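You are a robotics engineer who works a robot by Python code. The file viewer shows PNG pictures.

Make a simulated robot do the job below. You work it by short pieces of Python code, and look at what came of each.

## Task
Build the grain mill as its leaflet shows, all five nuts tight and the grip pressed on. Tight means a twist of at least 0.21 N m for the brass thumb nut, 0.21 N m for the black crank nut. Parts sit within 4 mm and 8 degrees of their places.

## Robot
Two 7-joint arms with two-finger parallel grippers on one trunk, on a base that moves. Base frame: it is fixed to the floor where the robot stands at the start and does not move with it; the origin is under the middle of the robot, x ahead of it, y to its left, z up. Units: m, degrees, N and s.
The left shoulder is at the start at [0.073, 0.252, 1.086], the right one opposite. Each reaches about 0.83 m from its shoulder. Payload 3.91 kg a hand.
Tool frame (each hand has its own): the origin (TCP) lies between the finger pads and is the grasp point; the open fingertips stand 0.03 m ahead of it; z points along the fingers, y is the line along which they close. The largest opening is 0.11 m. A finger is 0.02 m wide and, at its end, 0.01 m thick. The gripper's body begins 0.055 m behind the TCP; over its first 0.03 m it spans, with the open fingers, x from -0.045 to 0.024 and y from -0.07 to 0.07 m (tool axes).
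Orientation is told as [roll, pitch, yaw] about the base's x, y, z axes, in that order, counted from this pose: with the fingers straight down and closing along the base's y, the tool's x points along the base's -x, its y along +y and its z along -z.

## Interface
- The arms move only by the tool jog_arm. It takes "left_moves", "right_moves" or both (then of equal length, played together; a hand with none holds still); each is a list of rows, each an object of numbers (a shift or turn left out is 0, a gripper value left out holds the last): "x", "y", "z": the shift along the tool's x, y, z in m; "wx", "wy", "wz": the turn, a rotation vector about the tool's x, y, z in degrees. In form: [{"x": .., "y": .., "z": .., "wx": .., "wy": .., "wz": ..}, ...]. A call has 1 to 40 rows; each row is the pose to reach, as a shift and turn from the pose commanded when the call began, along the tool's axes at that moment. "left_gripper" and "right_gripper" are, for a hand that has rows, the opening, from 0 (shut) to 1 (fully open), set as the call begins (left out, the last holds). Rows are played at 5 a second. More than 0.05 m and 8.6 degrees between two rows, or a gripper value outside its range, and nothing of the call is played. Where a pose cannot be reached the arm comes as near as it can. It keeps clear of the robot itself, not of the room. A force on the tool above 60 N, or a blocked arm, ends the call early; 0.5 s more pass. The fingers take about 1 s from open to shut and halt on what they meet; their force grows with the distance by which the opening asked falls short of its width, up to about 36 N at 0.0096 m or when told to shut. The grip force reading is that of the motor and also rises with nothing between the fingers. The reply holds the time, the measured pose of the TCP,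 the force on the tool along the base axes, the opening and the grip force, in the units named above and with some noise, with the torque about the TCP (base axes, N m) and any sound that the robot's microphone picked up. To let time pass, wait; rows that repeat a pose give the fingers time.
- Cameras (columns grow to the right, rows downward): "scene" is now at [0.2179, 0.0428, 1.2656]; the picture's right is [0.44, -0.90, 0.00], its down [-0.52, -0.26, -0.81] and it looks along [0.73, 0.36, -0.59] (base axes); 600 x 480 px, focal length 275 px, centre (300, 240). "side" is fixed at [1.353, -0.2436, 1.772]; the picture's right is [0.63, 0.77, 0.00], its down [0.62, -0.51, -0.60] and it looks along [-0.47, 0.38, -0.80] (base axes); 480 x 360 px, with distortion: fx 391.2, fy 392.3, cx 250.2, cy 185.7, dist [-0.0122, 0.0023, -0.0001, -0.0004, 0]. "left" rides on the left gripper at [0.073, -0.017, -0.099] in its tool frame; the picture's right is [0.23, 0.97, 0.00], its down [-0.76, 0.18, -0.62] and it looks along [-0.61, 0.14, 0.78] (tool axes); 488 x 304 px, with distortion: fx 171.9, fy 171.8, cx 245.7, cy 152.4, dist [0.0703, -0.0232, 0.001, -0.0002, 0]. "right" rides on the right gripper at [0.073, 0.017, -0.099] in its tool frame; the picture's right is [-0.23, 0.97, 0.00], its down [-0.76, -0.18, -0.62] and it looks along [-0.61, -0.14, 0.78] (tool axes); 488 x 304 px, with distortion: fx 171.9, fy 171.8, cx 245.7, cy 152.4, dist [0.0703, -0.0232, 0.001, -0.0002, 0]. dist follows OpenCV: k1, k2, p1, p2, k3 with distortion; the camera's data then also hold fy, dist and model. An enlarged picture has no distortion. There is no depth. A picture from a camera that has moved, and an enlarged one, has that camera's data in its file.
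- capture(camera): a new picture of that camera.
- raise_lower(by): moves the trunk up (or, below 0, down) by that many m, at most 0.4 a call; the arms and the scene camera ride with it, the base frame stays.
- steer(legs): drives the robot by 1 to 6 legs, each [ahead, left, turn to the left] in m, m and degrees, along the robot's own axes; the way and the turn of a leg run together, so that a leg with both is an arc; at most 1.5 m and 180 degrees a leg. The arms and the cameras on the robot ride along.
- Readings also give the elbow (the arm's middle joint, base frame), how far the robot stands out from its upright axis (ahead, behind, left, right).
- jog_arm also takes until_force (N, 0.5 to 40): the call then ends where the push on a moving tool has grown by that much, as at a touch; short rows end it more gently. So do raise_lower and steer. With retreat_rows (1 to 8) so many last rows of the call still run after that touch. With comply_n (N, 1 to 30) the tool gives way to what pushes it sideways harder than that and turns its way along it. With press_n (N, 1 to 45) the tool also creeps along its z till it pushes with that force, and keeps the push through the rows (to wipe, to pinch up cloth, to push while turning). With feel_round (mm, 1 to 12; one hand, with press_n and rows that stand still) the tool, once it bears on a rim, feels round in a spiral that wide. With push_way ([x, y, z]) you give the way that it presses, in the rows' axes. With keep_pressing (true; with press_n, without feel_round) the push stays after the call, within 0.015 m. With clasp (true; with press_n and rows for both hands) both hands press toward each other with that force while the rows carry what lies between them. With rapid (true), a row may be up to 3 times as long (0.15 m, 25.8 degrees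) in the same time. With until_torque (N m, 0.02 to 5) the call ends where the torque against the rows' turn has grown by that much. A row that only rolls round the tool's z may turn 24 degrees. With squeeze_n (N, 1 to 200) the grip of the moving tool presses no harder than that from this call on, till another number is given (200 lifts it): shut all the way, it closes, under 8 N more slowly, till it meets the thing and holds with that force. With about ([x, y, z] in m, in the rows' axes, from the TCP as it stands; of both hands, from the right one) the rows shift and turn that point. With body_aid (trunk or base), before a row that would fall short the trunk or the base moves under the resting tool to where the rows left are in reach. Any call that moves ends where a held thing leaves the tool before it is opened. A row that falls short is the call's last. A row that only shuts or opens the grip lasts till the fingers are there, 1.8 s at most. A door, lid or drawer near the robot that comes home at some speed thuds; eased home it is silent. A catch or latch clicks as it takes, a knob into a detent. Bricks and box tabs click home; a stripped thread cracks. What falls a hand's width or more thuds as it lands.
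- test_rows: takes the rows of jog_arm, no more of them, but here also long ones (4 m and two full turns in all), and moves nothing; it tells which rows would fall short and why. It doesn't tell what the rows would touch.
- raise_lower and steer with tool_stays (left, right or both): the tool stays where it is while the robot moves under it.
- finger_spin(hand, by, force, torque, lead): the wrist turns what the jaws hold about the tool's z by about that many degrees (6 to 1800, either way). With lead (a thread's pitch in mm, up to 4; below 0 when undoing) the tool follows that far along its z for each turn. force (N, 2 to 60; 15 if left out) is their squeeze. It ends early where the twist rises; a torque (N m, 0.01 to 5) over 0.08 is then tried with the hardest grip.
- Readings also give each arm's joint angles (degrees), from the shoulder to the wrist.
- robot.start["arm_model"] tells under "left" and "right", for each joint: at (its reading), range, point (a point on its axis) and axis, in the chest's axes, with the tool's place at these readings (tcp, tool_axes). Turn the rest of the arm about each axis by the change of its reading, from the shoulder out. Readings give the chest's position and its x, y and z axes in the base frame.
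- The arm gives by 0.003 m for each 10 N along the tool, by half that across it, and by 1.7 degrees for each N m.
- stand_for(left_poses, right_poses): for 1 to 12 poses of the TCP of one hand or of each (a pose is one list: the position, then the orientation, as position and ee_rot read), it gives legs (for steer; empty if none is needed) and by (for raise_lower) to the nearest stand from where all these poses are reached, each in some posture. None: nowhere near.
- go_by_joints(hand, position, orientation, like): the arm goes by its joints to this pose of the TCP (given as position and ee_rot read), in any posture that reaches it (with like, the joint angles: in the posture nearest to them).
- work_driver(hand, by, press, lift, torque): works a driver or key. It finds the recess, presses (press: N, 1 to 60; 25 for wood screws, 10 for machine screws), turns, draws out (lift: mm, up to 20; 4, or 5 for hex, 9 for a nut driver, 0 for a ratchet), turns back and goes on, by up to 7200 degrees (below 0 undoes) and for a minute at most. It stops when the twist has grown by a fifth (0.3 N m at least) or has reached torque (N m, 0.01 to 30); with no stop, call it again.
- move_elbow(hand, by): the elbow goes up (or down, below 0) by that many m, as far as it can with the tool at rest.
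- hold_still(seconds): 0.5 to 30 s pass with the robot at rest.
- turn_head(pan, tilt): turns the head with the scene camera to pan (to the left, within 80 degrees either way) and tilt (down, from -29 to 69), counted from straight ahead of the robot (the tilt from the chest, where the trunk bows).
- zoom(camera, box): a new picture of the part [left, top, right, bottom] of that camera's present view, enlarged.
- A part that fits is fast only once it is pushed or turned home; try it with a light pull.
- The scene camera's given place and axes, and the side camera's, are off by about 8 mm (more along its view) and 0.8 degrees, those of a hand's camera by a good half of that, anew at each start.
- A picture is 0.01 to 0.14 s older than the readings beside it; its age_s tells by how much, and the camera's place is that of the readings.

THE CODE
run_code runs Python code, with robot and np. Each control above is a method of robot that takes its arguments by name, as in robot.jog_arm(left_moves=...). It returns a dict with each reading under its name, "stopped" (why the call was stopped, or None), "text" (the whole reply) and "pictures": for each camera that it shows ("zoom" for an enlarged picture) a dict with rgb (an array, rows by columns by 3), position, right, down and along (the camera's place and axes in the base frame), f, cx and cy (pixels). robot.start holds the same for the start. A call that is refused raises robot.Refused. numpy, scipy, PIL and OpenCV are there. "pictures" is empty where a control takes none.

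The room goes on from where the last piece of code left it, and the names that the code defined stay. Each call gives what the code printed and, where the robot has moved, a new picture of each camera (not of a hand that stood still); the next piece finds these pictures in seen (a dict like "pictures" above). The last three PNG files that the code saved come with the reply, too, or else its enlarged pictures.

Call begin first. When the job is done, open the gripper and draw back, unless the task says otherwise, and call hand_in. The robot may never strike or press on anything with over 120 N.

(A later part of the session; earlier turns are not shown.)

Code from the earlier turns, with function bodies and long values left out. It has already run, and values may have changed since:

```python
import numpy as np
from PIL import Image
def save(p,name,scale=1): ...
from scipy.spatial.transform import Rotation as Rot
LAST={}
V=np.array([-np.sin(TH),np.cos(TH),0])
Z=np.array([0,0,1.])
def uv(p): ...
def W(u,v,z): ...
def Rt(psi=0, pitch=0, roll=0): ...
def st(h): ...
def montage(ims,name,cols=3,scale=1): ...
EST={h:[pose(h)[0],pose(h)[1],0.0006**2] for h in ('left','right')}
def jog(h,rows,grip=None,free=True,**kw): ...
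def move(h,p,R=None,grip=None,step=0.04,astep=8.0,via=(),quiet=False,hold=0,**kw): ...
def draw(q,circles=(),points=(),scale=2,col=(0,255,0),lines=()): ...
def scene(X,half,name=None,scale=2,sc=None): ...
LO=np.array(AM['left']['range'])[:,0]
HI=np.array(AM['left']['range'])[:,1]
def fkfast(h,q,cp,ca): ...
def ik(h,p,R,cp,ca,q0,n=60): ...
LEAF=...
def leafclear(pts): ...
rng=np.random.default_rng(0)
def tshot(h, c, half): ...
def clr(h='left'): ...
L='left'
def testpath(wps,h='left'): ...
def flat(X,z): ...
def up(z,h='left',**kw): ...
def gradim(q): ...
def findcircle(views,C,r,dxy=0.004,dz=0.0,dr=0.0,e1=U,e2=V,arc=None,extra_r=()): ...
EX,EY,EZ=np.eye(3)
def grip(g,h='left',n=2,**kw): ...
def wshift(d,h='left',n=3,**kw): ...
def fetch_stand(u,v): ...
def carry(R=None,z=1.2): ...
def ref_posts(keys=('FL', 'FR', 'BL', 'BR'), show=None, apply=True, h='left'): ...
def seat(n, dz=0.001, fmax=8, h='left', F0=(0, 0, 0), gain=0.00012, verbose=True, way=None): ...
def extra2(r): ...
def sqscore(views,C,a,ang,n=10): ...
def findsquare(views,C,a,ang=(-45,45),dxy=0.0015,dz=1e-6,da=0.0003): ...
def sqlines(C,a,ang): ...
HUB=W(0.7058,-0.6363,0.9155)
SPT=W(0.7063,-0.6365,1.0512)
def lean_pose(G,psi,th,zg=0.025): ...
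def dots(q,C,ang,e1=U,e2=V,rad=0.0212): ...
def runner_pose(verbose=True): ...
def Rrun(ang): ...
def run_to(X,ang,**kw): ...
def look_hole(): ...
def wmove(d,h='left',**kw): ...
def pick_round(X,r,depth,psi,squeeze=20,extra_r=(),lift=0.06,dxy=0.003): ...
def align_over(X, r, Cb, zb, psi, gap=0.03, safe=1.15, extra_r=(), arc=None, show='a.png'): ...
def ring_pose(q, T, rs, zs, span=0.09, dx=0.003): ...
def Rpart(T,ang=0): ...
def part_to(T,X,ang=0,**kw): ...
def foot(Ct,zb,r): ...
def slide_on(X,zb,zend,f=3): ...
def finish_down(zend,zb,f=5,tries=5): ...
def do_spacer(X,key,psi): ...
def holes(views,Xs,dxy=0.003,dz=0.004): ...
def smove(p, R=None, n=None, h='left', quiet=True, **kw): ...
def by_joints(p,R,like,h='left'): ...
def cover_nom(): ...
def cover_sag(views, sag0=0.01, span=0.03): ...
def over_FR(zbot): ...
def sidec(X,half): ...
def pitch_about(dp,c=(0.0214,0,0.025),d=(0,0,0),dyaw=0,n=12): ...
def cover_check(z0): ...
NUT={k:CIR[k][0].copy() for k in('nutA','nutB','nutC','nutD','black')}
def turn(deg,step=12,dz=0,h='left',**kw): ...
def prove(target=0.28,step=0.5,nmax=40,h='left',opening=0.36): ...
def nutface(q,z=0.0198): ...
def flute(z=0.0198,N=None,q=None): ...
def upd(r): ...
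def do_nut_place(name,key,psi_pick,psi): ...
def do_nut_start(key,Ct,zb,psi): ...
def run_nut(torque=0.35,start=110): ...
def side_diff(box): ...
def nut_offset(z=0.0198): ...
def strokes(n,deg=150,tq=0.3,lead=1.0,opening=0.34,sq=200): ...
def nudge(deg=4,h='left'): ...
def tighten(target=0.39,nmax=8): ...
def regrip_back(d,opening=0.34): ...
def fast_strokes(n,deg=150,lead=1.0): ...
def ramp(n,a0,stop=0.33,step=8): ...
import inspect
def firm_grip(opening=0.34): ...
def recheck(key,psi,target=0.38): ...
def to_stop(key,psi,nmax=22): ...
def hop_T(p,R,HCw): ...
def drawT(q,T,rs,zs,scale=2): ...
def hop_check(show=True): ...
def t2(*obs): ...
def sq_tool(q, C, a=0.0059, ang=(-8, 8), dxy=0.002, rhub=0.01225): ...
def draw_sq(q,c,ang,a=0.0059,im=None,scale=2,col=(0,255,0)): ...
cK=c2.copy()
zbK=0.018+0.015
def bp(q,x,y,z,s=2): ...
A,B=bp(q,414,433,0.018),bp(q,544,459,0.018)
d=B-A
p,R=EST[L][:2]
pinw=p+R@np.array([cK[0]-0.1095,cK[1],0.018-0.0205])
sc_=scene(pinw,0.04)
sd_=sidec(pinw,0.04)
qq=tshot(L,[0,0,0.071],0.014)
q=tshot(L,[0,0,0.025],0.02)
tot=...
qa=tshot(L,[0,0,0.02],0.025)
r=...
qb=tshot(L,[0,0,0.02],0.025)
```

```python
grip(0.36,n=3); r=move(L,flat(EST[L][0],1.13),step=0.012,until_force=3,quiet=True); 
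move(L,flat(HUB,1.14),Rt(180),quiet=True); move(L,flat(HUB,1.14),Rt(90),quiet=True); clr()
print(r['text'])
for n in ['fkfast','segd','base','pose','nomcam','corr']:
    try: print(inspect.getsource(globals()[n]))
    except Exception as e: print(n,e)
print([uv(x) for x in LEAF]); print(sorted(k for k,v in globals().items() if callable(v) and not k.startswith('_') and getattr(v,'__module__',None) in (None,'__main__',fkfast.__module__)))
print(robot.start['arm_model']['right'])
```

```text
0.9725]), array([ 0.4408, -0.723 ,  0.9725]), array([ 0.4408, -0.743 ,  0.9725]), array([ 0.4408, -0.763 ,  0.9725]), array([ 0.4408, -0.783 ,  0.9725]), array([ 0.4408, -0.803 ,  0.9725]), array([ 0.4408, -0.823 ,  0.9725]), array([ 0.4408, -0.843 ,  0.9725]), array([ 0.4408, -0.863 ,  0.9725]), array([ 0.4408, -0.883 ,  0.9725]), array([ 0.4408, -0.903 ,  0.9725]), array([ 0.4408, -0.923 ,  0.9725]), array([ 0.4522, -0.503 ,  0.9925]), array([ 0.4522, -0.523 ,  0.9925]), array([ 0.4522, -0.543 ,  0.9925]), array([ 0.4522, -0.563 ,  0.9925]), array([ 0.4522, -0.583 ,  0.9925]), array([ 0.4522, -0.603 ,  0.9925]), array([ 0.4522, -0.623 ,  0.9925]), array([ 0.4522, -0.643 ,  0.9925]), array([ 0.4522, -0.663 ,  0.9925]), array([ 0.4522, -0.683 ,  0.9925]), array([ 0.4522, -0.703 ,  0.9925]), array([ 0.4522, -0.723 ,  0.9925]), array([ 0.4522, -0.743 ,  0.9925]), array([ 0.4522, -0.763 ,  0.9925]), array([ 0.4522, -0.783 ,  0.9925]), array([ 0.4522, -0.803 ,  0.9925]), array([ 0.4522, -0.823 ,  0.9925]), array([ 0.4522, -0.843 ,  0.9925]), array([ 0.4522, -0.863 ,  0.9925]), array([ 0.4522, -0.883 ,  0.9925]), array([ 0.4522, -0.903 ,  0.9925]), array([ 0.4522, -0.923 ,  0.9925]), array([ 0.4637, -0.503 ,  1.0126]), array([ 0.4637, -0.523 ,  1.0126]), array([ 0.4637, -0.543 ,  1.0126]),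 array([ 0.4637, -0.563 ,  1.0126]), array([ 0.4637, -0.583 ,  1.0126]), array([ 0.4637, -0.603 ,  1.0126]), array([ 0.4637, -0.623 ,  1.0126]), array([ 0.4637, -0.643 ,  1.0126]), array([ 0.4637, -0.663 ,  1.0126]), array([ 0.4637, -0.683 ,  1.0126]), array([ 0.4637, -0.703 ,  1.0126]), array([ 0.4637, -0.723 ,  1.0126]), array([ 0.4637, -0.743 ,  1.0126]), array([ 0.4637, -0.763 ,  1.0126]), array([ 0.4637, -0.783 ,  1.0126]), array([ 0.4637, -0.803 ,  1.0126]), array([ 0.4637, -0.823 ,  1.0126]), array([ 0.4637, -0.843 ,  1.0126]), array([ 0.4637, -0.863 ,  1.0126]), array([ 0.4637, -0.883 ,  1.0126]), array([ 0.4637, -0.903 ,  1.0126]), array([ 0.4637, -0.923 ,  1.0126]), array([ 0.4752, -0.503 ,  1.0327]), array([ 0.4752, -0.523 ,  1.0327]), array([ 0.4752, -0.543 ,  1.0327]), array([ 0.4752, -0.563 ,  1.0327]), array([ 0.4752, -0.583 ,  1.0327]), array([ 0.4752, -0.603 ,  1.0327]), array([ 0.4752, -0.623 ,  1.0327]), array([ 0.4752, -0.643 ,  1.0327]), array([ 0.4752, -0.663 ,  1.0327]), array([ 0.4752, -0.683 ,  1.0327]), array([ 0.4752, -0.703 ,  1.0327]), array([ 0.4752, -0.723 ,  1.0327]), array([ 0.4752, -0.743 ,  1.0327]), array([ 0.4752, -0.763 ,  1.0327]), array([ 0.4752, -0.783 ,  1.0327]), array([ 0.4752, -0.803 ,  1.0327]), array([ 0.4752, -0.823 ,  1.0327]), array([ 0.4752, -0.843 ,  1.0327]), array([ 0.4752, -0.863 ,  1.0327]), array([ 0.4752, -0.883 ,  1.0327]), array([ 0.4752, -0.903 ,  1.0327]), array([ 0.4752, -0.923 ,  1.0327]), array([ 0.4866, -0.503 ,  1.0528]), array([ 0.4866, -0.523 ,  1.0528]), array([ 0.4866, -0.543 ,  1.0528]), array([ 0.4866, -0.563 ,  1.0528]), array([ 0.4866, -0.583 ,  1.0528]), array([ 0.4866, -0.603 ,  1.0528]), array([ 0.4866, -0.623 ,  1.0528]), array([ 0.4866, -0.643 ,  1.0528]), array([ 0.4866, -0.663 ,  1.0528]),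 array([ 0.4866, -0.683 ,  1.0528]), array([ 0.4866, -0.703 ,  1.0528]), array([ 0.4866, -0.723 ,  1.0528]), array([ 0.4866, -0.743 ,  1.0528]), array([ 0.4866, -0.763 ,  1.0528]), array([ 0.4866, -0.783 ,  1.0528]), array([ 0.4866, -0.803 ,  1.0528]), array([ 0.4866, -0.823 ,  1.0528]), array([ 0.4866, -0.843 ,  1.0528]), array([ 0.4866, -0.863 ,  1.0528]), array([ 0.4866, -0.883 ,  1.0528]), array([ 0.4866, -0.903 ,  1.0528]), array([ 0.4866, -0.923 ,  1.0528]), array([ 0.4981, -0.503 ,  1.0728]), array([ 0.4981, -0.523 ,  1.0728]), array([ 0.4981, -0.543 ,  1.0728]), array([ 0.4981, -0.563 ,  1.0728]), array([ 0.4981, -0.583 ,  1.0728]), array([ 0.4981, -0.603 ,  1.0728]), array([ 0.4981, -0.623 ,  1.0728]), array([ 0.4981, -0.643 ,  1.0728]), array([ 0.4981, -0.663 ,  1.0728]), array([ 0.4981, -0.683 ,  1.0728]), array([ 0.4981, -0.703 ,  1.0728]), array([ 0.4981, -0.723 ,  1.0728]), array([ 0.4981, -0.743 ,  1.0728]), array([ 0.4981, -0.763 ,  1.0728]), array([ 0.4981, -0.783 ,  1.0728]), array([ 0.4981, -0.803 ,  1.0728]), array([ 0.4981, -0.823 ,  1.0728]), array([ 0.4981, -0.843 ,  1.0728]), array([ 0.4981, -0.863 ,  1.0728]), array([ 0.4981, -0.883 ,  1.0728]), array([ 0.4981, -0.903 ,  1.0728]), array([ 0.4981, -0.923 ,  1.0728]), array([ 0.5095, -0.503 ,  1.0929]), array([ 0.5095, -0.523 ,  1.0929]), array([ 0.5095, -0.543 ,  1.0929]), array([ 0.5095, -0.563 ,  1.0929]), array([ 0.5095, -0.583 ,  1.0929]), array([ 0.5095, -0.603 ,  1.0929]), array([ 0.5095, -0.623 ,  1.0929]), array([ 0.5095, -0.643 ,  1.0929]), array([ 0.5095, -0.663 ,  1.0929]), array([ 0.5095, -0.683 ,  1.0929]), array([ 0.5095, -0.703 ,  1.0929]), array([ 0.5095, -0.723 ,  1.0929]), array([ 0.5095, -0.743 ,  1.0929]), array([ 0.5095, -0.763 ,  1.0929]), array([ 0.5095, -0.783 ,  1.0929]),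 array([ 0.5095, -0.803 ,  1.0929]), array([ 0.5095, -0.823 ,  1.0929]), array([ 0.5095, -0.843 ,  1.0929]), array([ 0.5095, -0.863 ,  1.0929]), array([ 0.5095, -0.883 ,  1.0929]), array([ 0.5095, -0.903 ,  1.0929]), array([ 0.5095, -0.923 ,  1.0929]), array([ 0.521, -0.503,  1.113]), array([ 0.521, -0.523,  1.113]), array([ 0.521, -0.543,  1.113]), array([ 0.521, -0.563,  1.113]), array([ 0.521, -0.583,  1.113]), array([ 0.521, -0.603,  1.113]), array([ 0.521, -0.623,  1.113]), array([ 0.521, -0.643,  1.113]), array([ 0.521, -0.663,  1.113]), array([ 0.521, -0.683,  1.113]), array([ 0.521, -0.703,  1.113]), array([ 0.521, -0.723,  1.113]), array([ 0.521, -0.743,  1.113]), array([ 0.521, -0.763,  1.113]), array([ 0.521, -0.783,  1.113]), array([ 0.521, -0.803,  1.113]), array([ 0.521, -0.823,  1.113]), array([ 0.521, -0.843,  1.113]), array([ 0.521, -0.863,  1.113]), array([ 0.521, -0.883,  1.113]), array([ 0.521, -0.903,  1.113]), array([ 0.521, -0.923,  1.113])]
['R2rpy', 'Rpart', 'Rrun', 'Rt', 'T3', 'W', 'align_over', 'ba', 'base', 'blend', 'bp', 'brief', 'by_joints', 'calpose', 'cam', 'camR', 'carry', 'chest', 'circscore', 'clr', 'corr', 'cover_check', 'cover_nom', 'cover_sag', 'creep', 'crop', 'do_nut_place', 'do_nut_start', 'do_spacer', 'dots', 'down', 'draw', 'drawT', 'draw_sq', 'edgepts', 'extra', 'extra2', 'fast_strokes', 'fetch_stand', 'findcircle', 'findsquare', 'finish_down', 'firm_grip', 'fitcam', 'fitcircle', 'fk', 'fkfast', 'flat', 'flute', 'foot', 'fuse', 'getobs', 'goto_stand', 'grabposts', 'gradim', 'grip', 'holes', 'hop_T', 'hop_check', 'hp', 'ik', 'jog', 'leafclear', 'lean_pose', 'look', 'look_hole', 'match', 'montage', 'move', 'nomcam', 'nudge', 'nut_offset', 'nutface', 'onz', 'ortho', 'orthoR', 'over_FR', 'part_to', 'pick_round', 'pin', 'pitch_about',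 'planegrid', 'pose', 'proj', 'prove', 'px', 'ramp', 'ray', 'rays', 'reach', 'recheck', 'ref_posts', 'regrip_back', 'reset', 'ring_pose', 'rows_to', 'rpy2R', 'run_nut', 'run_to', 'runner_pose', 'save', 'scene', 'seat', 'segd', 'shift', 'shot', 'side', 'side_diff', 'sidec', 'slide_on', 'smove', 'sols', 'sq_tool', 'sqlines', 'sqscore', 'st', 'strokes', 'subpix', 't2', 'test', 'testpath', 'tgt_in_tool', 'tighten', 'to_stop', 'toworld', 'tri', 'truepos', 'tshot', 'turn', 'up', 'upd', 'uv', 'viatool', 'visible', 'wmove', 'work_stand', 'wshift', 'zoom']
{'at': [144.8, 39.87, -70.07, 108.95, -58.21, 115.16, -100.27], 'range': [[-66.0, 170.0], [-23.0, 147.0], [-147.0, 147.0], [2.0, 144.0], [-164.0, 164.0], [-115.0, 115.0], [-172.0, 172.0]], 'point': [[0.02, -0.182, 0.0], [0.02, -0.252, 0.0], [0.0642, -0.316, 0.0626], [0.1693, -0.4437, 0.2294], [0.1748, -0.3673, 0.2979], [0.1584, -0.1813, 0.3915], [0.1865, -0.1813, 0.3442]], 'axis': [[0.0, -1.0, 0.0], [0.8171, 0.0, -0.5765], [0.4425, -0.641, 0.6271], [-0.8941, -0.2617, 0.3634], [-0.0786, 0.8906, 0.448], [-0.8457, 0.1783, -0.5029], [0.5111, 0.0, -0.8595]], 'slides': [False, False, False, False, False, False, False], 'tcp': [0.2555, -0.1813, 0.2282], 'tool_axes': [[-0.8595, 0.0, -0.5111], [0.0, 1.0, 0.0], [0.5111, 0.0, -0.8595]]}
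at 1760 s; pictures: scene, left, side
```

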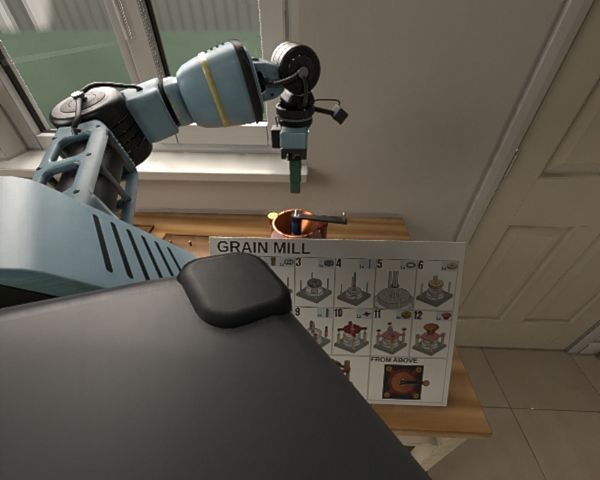

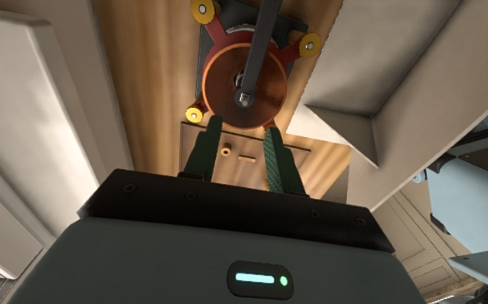

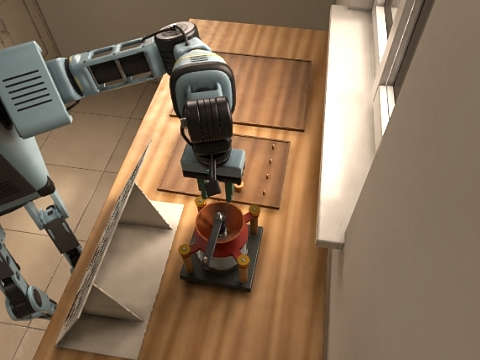

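```python
print(LO,HI, uv(LAST['chest position']), np.array(LAST['chest axes'])[0])
def chest2(u,v,hd,zc=1.2233,bow=16.8,ax=0.0146):
    Rz=Rot.from_euler('z',hd,degrees=True).as_matrix(); C=Rz@Rot.from_euler('y',bow,degrees=True).as_matrix()
    return W(u,v,zc)+Rz@[ax,0,0],C.T
def best(h,p,R,cp,ca,n=10,seeds=()):
    out=[]
    for i in range(n+len(seeds)):
        if i<len(seeds): q0=seeds[i]
        else:
            q0=np.array([rng.uniform(-50,165),rng.uniform(20,130),rng.uniform(-120,120),rng.uniform(20,100),rng.uniform(-120,120),rng.uniform(-90,100),rng.uniform(-150,150)])
        q,pts=ik(h,p,R,cp,ca,q0,n=40)
        if q is not None:
            mar=np.minimum(q-LO,HI-q).min(); out.append((min(leafclear(pts),0.16)+0.002*min(mar,12),round(leafclear(pts),3),round(mar),np.round(q),np.round(uv(pts[3]),2)))
    return sorted(out,key=lambda x:-x[0])
def fork_pose(ang=0,tilt=50,r=0.09,z=1.022):
    # ang: crank direction, counted from -v (positive = anticlockwise from above)
    R=Rt(90+ang,-tilt); d=Rot.from_euler('z',ang,degrees=True).as_matrix()@(-V)
    return flat(HUB,z)+d*r-R@EZ*0.03,R
import time; t0=time.time()
for hd in (10,20,30,42):
  for v in (-0.62,-0.70,-0.78):
    cp,ca=chest2(0.045,v,hd)
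    l=best('left',flat(HUB,1.07),Rt(200),cp,ca,n=4,seeds=[[-20,100,40,60,-75,95,90]]); p,R=fork_pose(0,55); rr=best('right',p,R,cp,ca,n=10)
    print(hd,v,'L',l[0][1:] if l else None,'\n        R',rr[0][1:] if rr else None)
print(time.time()-t0)
```

```text
[ -66.  -23. -147.    2. -164. -115. -172.] [170. 147. 147. 144. 164. 115. 172.] [ 0.0596 -0.6286  1.2179] [ 0.9395 -0.1607 -0.3024]
10 -0.62 L (np.float64(0.205), 4, array([-44., 143.,  45.,  75., -60.,  73.,  76.]), array([ 0.52, -0.4 ,  1.34])) 
        R None
10 -0.7 L (np.float64(0.203), 15, array([-38., 132.,  40.,  84., -64.,  73.,  73.]), array([ 0.51, -0.41,  1.34])) 
        R None
10 -0.78 L (np.float64(0.19), 27, array([-32., 120.,  38.,  88., -70.,  77.,  69.]), array([ 0.48, -0.43,  1.32])) 
        R None
20 -0.62 L (np.float64(0.102), 10, array([  99.,   24.,  -64.,   59.,   72., -105., -107.]), array([ 0.5 , -0.41,  1.19])) 
        R None
20 -0.7 L (np.float64(0.177), 3, array([ -54.,  144.,   63.,   70.,  110.,  -81., -110.]), array([ 0.49, -0.42,  1.3 ])) 
        R None
20 -0.78 L (np.float64(0.182), 12, array([-48., 135.,  55.,  76., -69.,  79.,  65.]), array([ 0.47, -0.44,  1.31])) 
        R None
30 -0.62 L (np.float64(0.16), 19, array([ 120.,    0., -128.,   33.,  -51.,   83.,   57.]), array([ 0.45, -0.47,  1.28])) 
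        R None
30 -0.7 L None 
        R None
30 -0.78 L (np.float64(0.192), 3, array([134., -15., 144.,  60.,  41.,  70.,   9.]), array([ 0.41, -0.67,  1.34])) 
        R None
42 -0.62 L None 
        R (np.float64(0.083), 3, array([113.,  -6., 144.,  32.,  92.,  90.,  66.]), array([ 0.41, -0.85,  1.23]))
42 -0.7 L None 
        R (np.float64(0.071), 30, array([ 105.,   10., -106.,   32.,  -20.,   68.,   93.]), array([ 0.41, -0.98,  1.2 ]))
42 -0.78 L (np.float64(0.153), 5, array([120., -18., 141.,  25.,  42.,  84.,  21.]), array([ 0.4 , -0.61,  1.27])) 
        R None
4.343857288360596
at 1760 s; pictures: none, as the robot has not moved
```

```python
X=NUT['black']; print(uv(X))
move(L,W(0.70,-0.50,1.13),Rt(45),quiet=True,step=0.03); clr()
t=testpath([(W(0.69,-0.36,1.06),Rt(0)),(flat(X,1.0),Rt(0)),(flat(X,0.892),Rt(0))]); print(t)
```

```text
[ 0.6413 -0.2491  0.8729]
  q [-28.  82.  69. 104. -90. 114. -76.] elbow [ 0.528 -0.277  1.192] upper 0.192 fore 0.203 chest z 1.2179
every row is in reach
at 1762 s; pictures: scene, left, side
```

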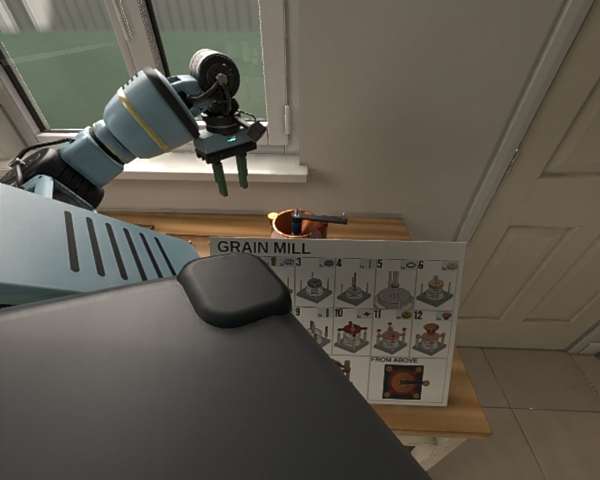

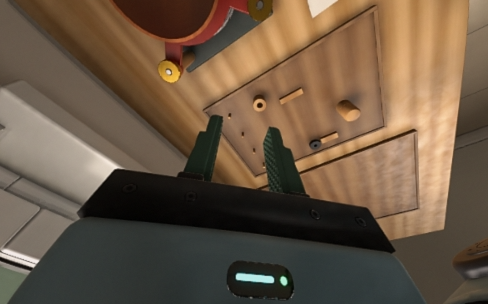

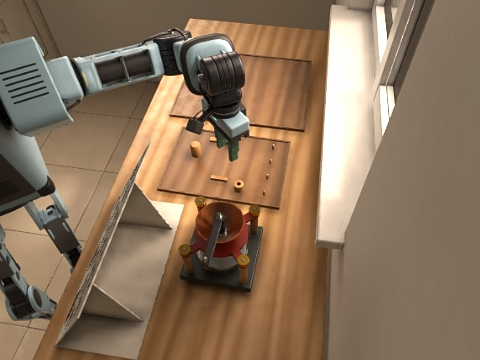

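```python
move(L,flat(X,1.0),Rt(0),quiet=True,step=0.025,via=[(W(0.69,-0.36,1.06),Rt(0))],grip=0.38); clr()
move(L,flat(X,0.8729+0.04),quiet=True,step=0.015,until_force=4,hold=2); clr(); st(L)
q=tshot(L,[0,0,0.04],0.03); p,R=EST[L][:2]
C,r_,e=findcircle([q],R.T@(X-p),0.0048,dxy=0.003,dr=0.001,e1=EX,e2=EY); print(C*1000,r_,e)
Image.fromarray(drawT(q,dict(C=C,e1=EX,e2=EY,e3=EZ),[r_,0.0138],[0,0])).save('a.png')
```

```text
q [ -47.   45.   84.  104. -105.  105. -161.] elbow [ 0.35  -0.177  1.118] upper 0.256 fore 0.283 chest z 1.218
  q [ -44.   42.   70.  100. -110.   93. -162.] elbow [ 0.34  -0.182  1.096] upper 0.255 fore 0.275 chest z 1.218
left uvz [ 0.6435 -0.2485  0.911 ] rpy [ 0.   0.  -0.1] F [-0.3 -0.1 -0.1] M [ 0.03 -0.01  0.  ] w 0.0416 gf 0.0
[ 1.428   0.3523 38.9542] 0.004133333333333333 1.0
at 1769 s; pictures: scene, left, side, a.png
```

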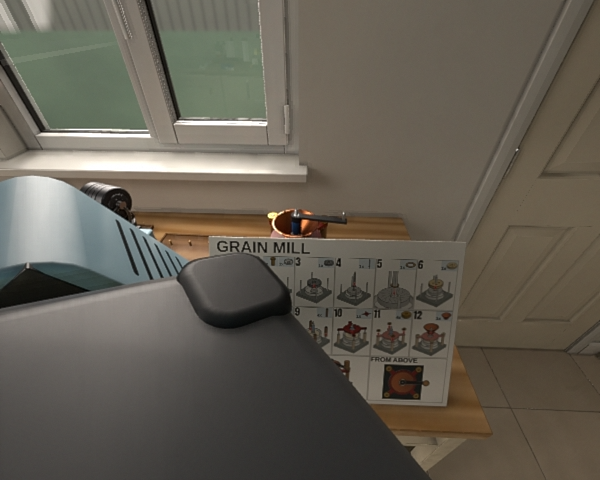

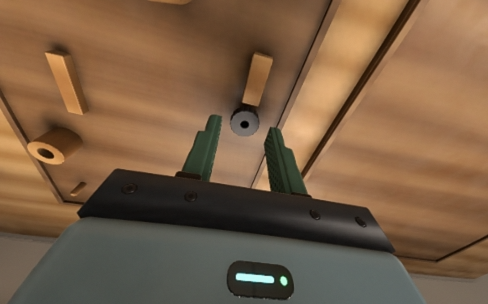

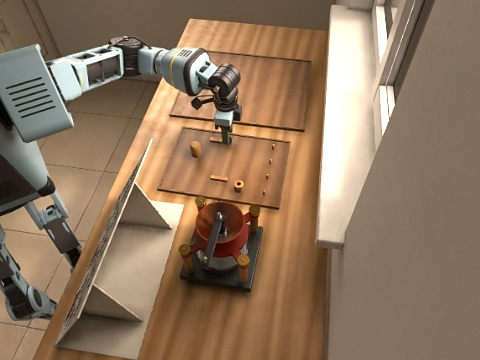

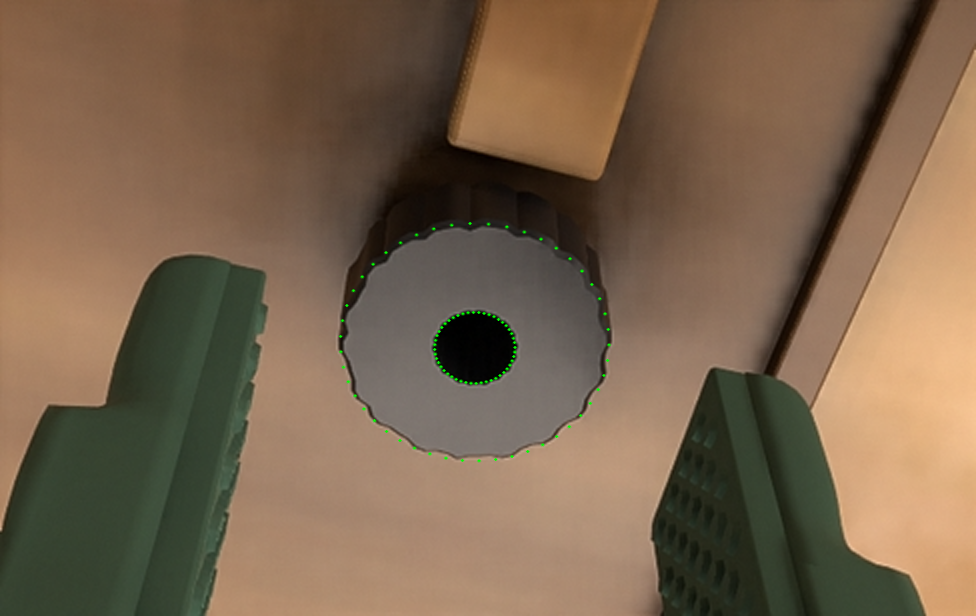

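```python
grip(0.36,n=2)
Ct=pick_round(flat(X,0.8727),0.0043,0.010,0,squeeze=20,lift=0.05); clr(); zb=Ct[2]+0.015; print(Ct,zb)
```

```text
left uvz [ 0.6435 -0.2485  0.9111] rpy [-0.  -0.1 -0.1] F [-0.9  0.3  0. ] M [-0.01 -0.01  0.  ] w 0.0395 gf 0.0
  >> left joints allow a turn about the tool's z of: [10.0, -340.0]
above [ 0.5003  0.5044 37.8512] 1.0
round [-0.5762  0.2845 20.5494] 1.0 [ 0.6406 -0.2489  0.8932]
left uvz [ 0.6398 -0.2498  0.8948] rpy [-0.  -0.1 -0.1] F [-0.5 -1.   0.3] M [-0.01  0.01 -0.02] w 0.0259 gf 17.0
  >> left joints allow a turn about the tool's z of: [10.0, -350.0]
left uvz [ 0.6401 -0.2491  0.9433] rpy [ 0.   0.  -0.1] F [-0.7  0.4  0.3] M [ 0.03  0.   -0.02] w 0.0259 gf 18.0
  >> left joints allow a turn about the tool's z of: [10.0, -340.0]
held [-0.6     0.2    20.5494] 1.0
  q [ -47.   43.   75.  102. -108.   96. -162.] elbow [ 0.34  -0.178  1.108] upper 0.256 fore 0.276 chest z 1.218
[-0.0006  0.0002  0.0205] 0.035549449372485935
at 1775 s; pictures: scene, left, side, a.png
```

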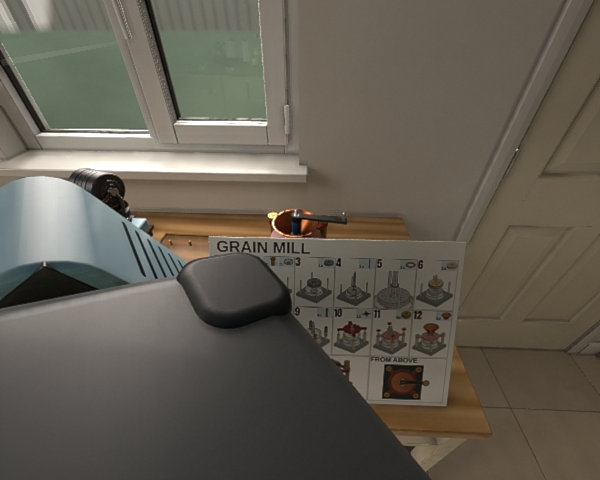

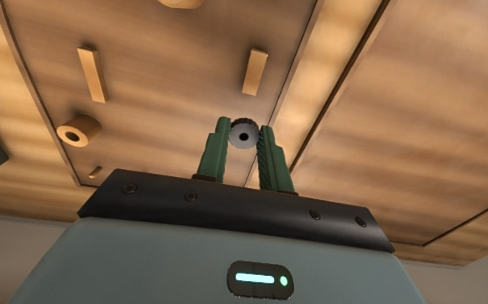

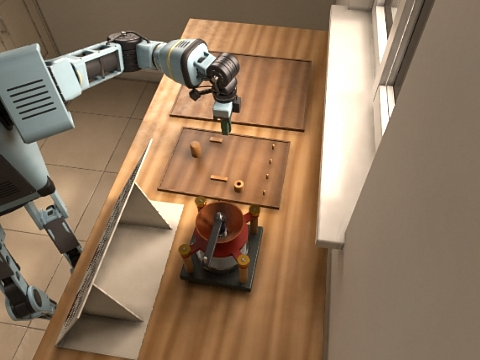

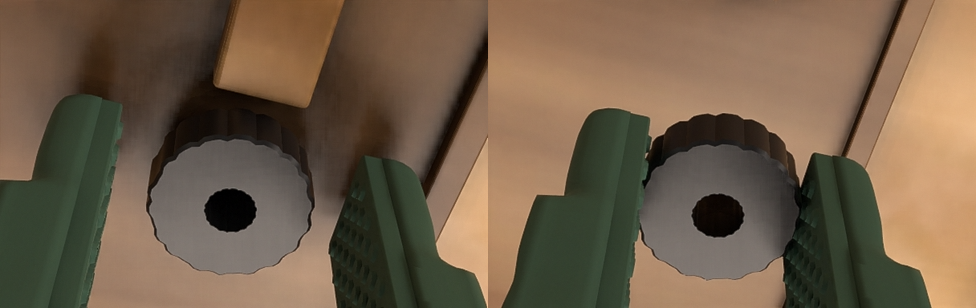

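```python
up(1.03,step=0.03); move(L,W(0.70,-0.48,1.11),Rt(90),quiet=True,step=0.03); clr()
move(L,flat(SPT,1.125),Rt(200),quiet=True,step=0.02); clr()
q=align_over(SPT,0.0028,Ct,zb,200,gap=0.028,safe=1.12,show='b.png'); clr(); save(q,'a.png',2)
```

```text
q [-44.  79.  81. 105. -90. 110. -34.] elbow [ 0.512 -0.259  1.193] upper 0.205 fore 0.207 chest z 1.2202
  q [-41. 103.  71.  96. -82. 101.  90.] elbow [ 0.579 -0.364  1.254] upper 0.165 fore 0.194 chest z 1.2156
target [-0.651   1.3068 63.4048] 0.53 d [-0.051   1.1316]
target [-0.1584  0.1913 63.1888] 0.52 d [0.4272 0.023 ]
  q [-41. 102.  70.  97. -82.  99.  90.] elbow [ 0.578 -0.361  1.25 ] upper 0.164 fore 0.19 chest z 1.2156
at 1785 s; pictures: scene, left, side, a.png
```

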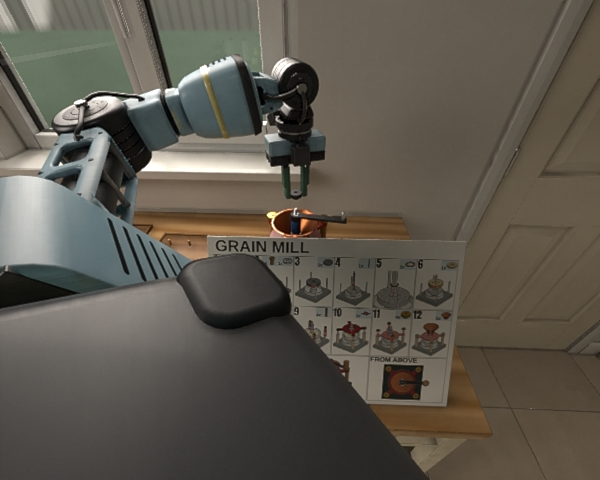

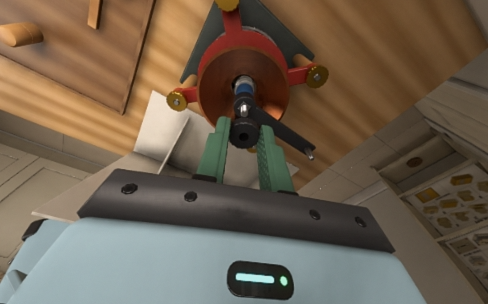

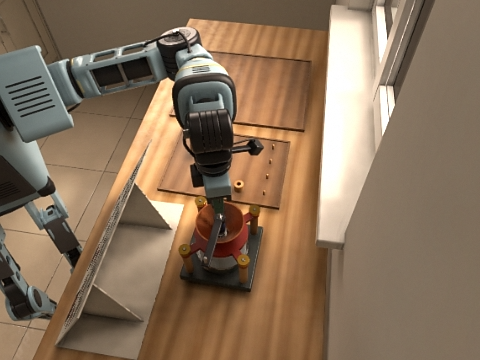

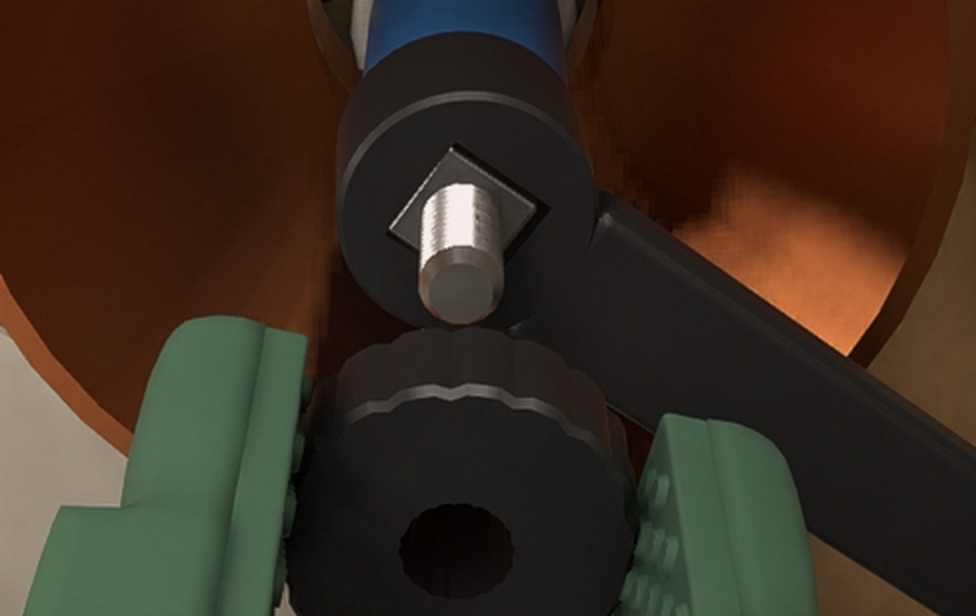

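```python
move(L,flat(EST[L][0],1.0512+zb+0.004),step=0.008,until_force=3,quiet=True)
r=wmove(-Z*0.018,step=0.0012,until_force=3,quiet=True); print('nut bottom',EST[L][0][2]-zb); st(L)
def crank_state(show=None):
    # pin top from the side and scene cameras
    out=[]
    a=scene(W(0.706,-0.70,1.045),0.055); b=sidec(W(0.706,-0.70,1.04),0.07)
    if show: montage([a,b],show,2)
    return a,b
a,b=crank_state('a.png')
```

```text
STOPPED: stopped in row 16 (left hand): the force on the tool changed by as much as was asked; the commanded pose now lies on the row's line, as far along as the tool got
nut bottom 1.039250550627514
left uvz [ 0.7064 -0.6374  1.0748] rpy [   0.1    0.  -159.9] F [0.2 1.  0.4] M [ 0.02 -0.01  0.  ] w 0.0261 gf 21.2
at 1790 s; pictures: scene, left, side, a.png
```

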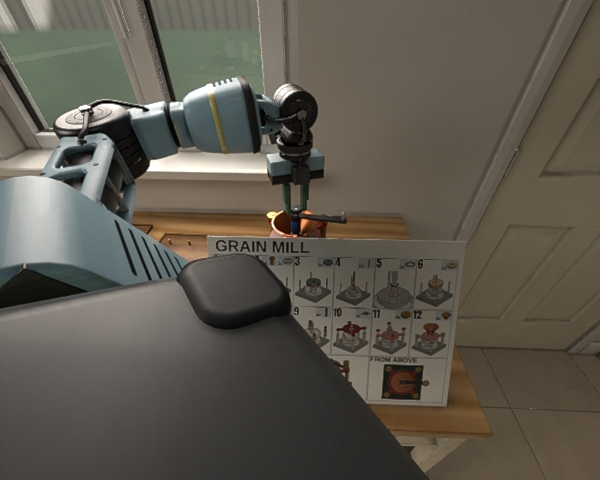

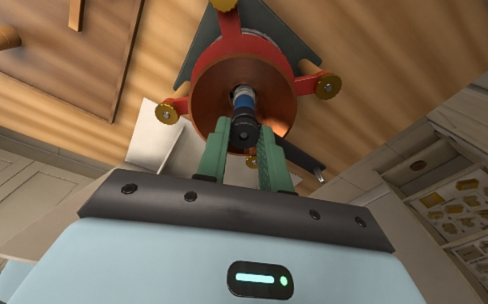

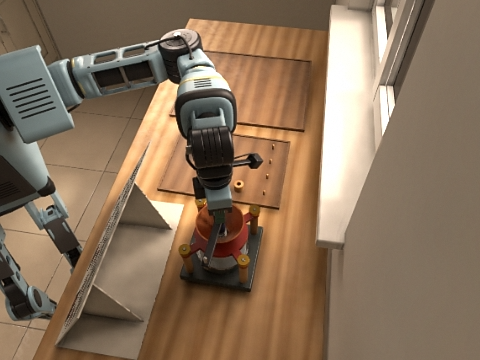

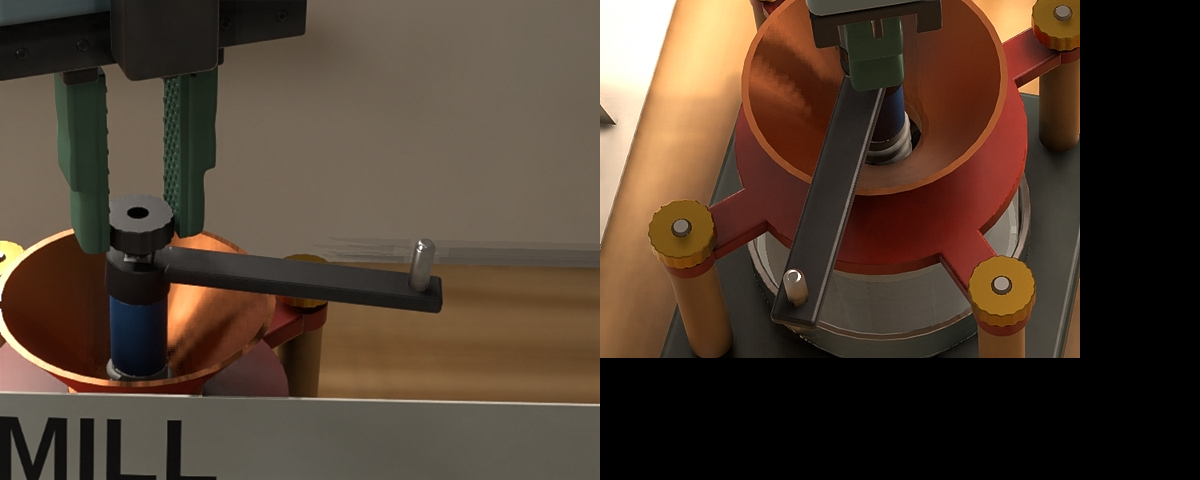

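```python
seat(2,dz=0.0009,fmax=5); r=turn(60,step=10,free=False,until_torque=0.15)
a,b=crank_state('a.png')
```

```text
cmd [ 0.7064 -0.6372  1.0739] meas [ 0.7064 -0.6374  1.0747] F [0.1 1.1 2.6] M [ 0.02 -0.02  0.  ] 0.026
  cmd [ 0.7064 -0.6371  1.073 ] meas [ 0.7064 -0.6374  1.0747] F [1.  0.5 1.4] M [-0.01  0.01  0.02] 0.026
left uvz [ 0.7062 -0.6377  1.0745] rpy [  0.1   0.  139.9] F [ 0.6 -0.4  2.5] M [ 0.02 -0.02 -0.02] w 0.026 gf 21.3
at 1793 s; pictures: scene, left, side, a.png
```

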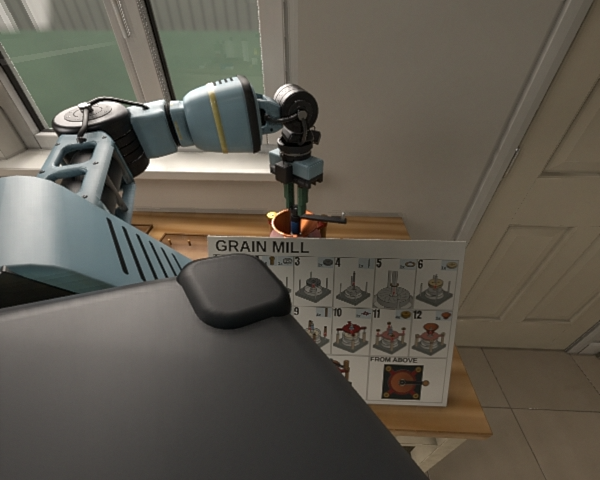

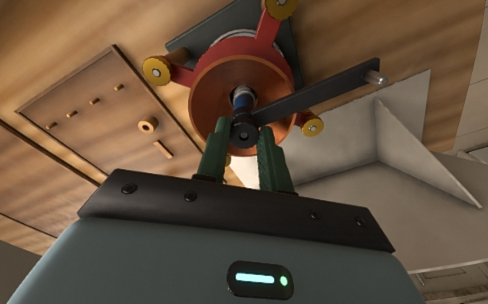

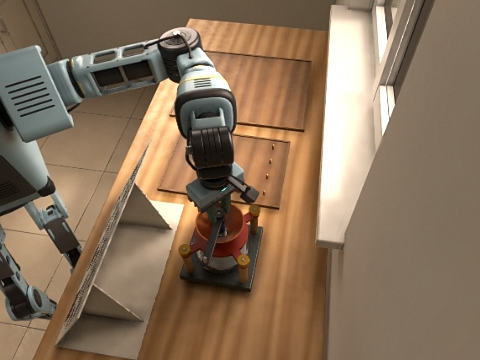

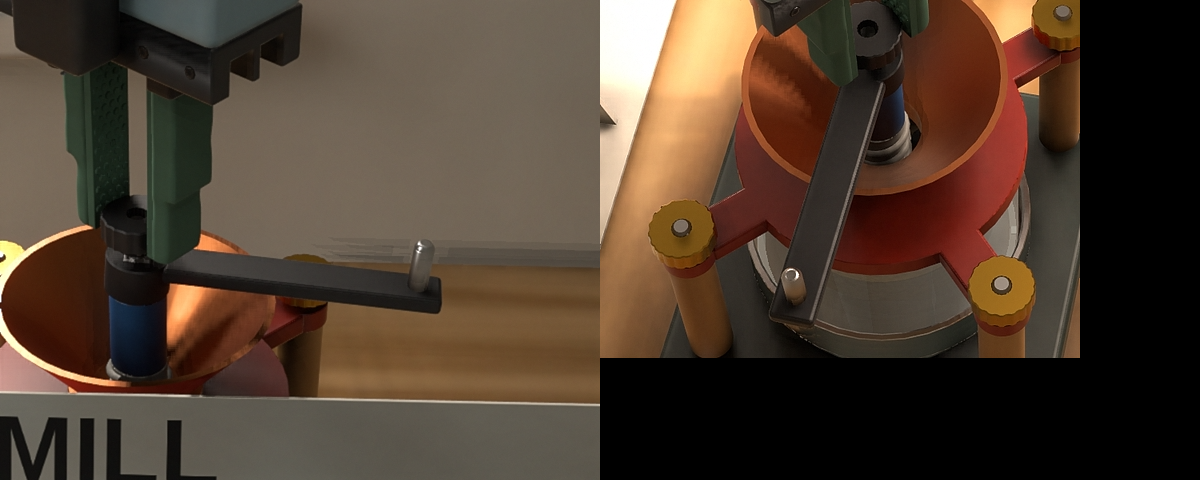

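```python
r=turn(60,step=10,free=False,until_torque=0.15); regrip_back(120); o=nut_offset(); print(o[0]*1000,o[1])
totK=120+fast_strokes(2,140); print(totK); o=nut_offset(); print(o[0]*1000,o[1]); save(o[2],'b.png',1.5)
a,b=crank_state('a.png')
```

```text
left uvz [ 0.7059 -0.6373  1.0743] rpy [ 0.1  0.  79.9] F [ 0.  -0.7  2.7] M [-0.01 -0.04  0.01] w 0.0259 gf 21.1
[-1.4  1.1 19.8] 0.72
  stroke 0 140.2 Mz 0.0 F [ 0.  -0.7 -6.2] 0.027 
  stroke 1 140.0 Mz 0.01 F [ 1.4  0.5 -0.2] 0.0274 
400.2
[ 0.8 -0.4 19.8] 0.77
at 1814 s; pictures: scene, left, side, b.png, a.png
```

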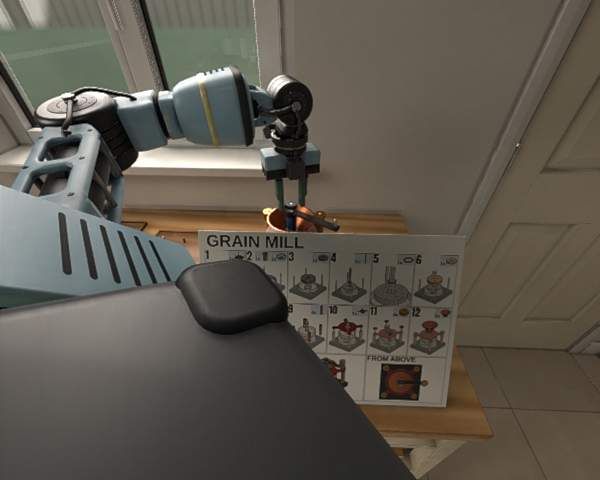

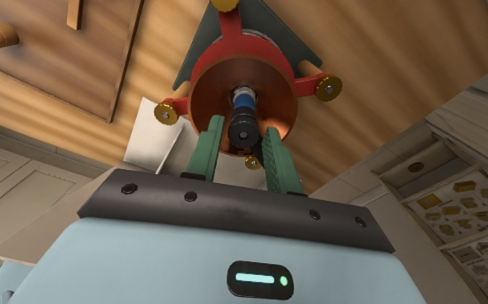

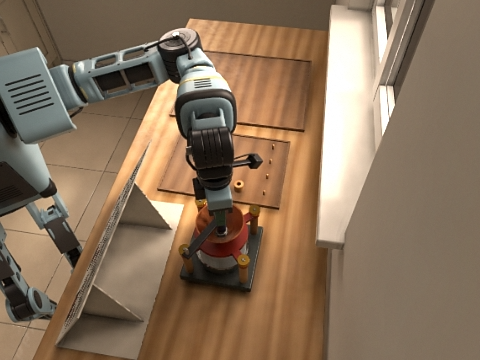

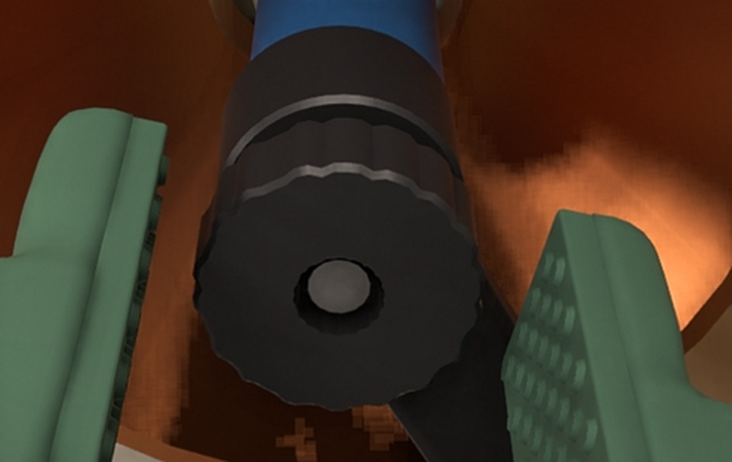

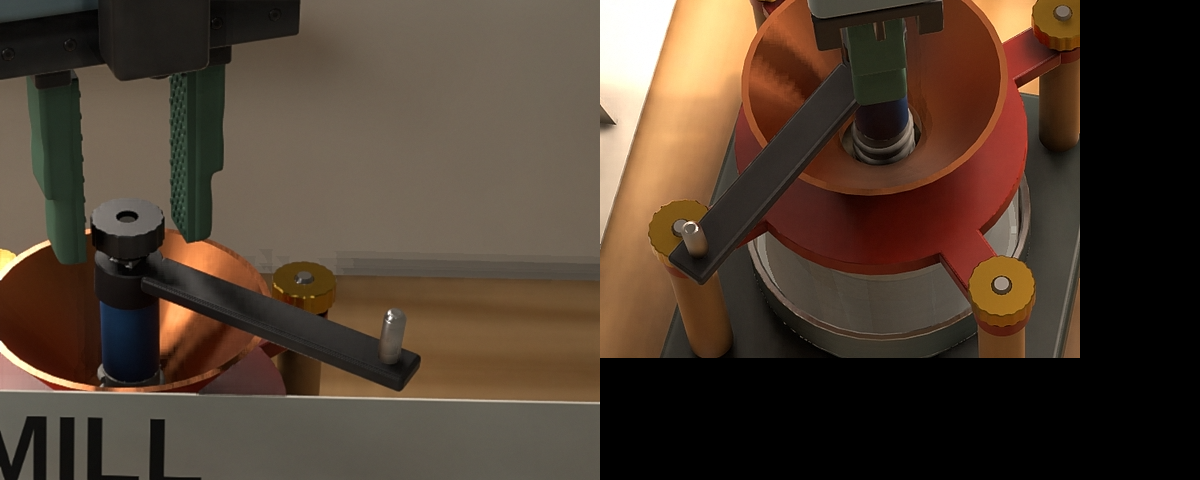

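```python
def press_strokes(n,deg=140,lead=1.0,push=0.0012,sq=20):
    tot=0
    for i in range(n):
        jog(L,[{'x':0}]*3,grip=0,squeeze_n=sq,free=False); r0=jog(L,[{'z':push}]*2,free=False)
        y0=LAST['left_ee_rot'][2]; p0,Ra=EST[L][0].copy(),EST[L][1].copy()
        k=int(deg/10)+1; rows=[{'wz':deg*j/k,'z':lead*1e-3*deg*j/k/360} for j in range(1,k+1)]
        r=upd(robot.jog_arm(left_moves=rows,until_torque=0.15)); d=(y0-r['left_ee_rot'][2]+20)%360-20; tot+=d
        EST[L][0]=p0+Ra@np.array([0,0,lead*1e-3*d/360]); EST[L][1]=Ra@Rot.from_rotvec([0,0,np.radians(d)]).as_matrix()
        print('  stroke',i,round(d,1),'Mz',r['left_moment'][2],'F0',np.round(uv(r0['left_contact_force']),1),'F',np.round(uv(r['left_contact_force']),1),r['left_gripper_width'],'z',r['left_position'][2],'STOP' if r['stopped'] else '')
        jog(L,[{'x':0}]*2,grip=0.34,free=False); k=int(d/20)+1; jog(L,[{'wz':-d*j/k,'z':-push} for j in range(1,k+1)]+[{'wz':-d,'z':-push}])
        if r['stopped']: break
    return tot
st(L)
totK+=press_strokes(3); print(totK); o=nut_offset(); print(o[0]*1000,o[1]); save(o[2],'b.png',1.5)
a,b=crank_state('a.png')
```

```text
left uvz [ 0.7067 -0.6364  1.073 ] rpy [   0.2    0.  -159.4] F [-0.1  0.2  0.4] M [ 0.01  0.02 -0.01] w 0.0373 gf 0.1
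  stroke 0 140.0 Mz 0.03 F0 [ 0.1 -0.1  2.5] F [ 0.3 -0.4  4.5] 0.0266 z 1.0725 
  stroke 1 140.4 Mz 0.01 F0 [-0.4  0.9  2.2] F [-0.   0.1  3. ] 0.0265 z 1.0722 
  stroke 2 140.2 Mz -0.03 F0 [ 0.6 -0.7  2.9] F [-0.2  0.6  2.2] 0.0251 z 1.0724 
820.8
[ 0.8  0.1 19.8] 0.92
at 1838 s; pictures: scene, side, b.png, a.png
```

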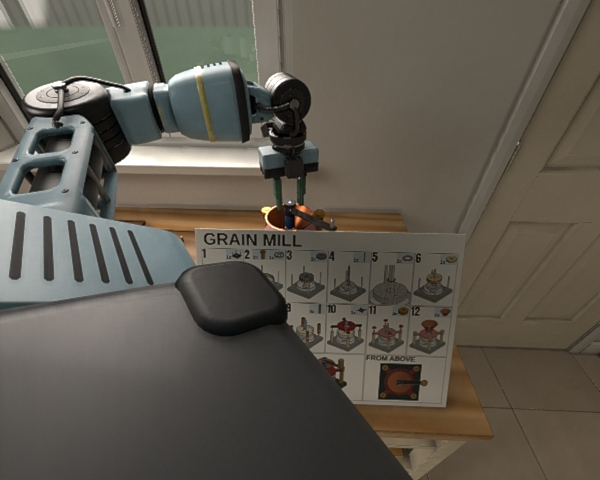

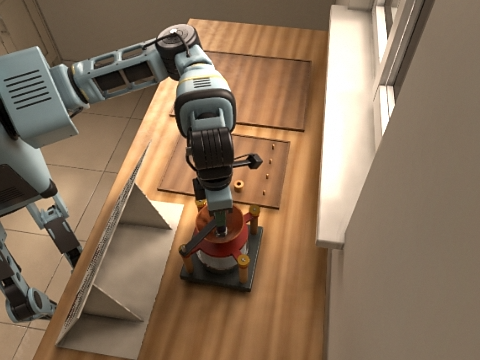

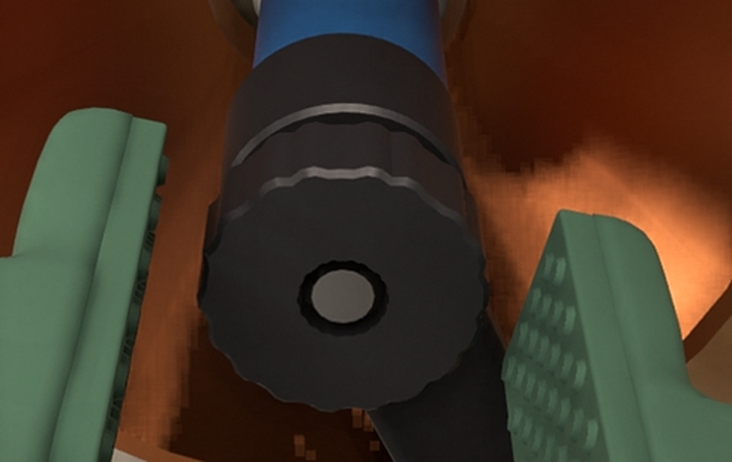

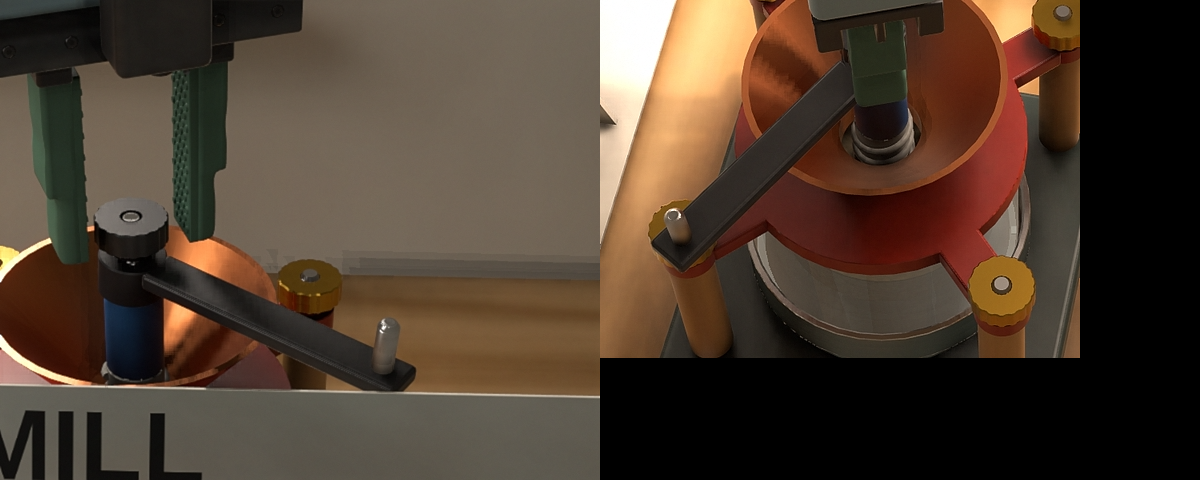

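```python
totK+=press_strokes(3); print(totK); o=nut_offset(); print(o[0]*1000,o[1]); save(o[2],'b.png',1.5); clr()
a,b=crank_state('a.png')
```

```text
stroke 0 140.2 Mz 0.04 F0 [-0.4  0.3  1.7] F [ 0.5 -0.2  2.8] 0.0251 z 1.0704 
  stroke 1 140.3 Mz 0.01 F0 [0.8 0.3 3.3] F [ 1.3 -0.5  2.8] 0.0254 z 1.0712 
  stroke 2 140.3 Mz 0.04 F0 [0.3 0.6 2. ] F [-0.2 -0.2  3. ] 0.0254 z 1.0701 
1241.6
[ 1.  -0.2 19.8] 0.77
  q [-16. 104.  40. 100. -79.  90.  92.] elbow [ 0.574 -0.358  1.255] upper 0.161 fore 0.182 chest z 1.1977
at 1862 s; pictures: scene, side, b.png, a.png
```

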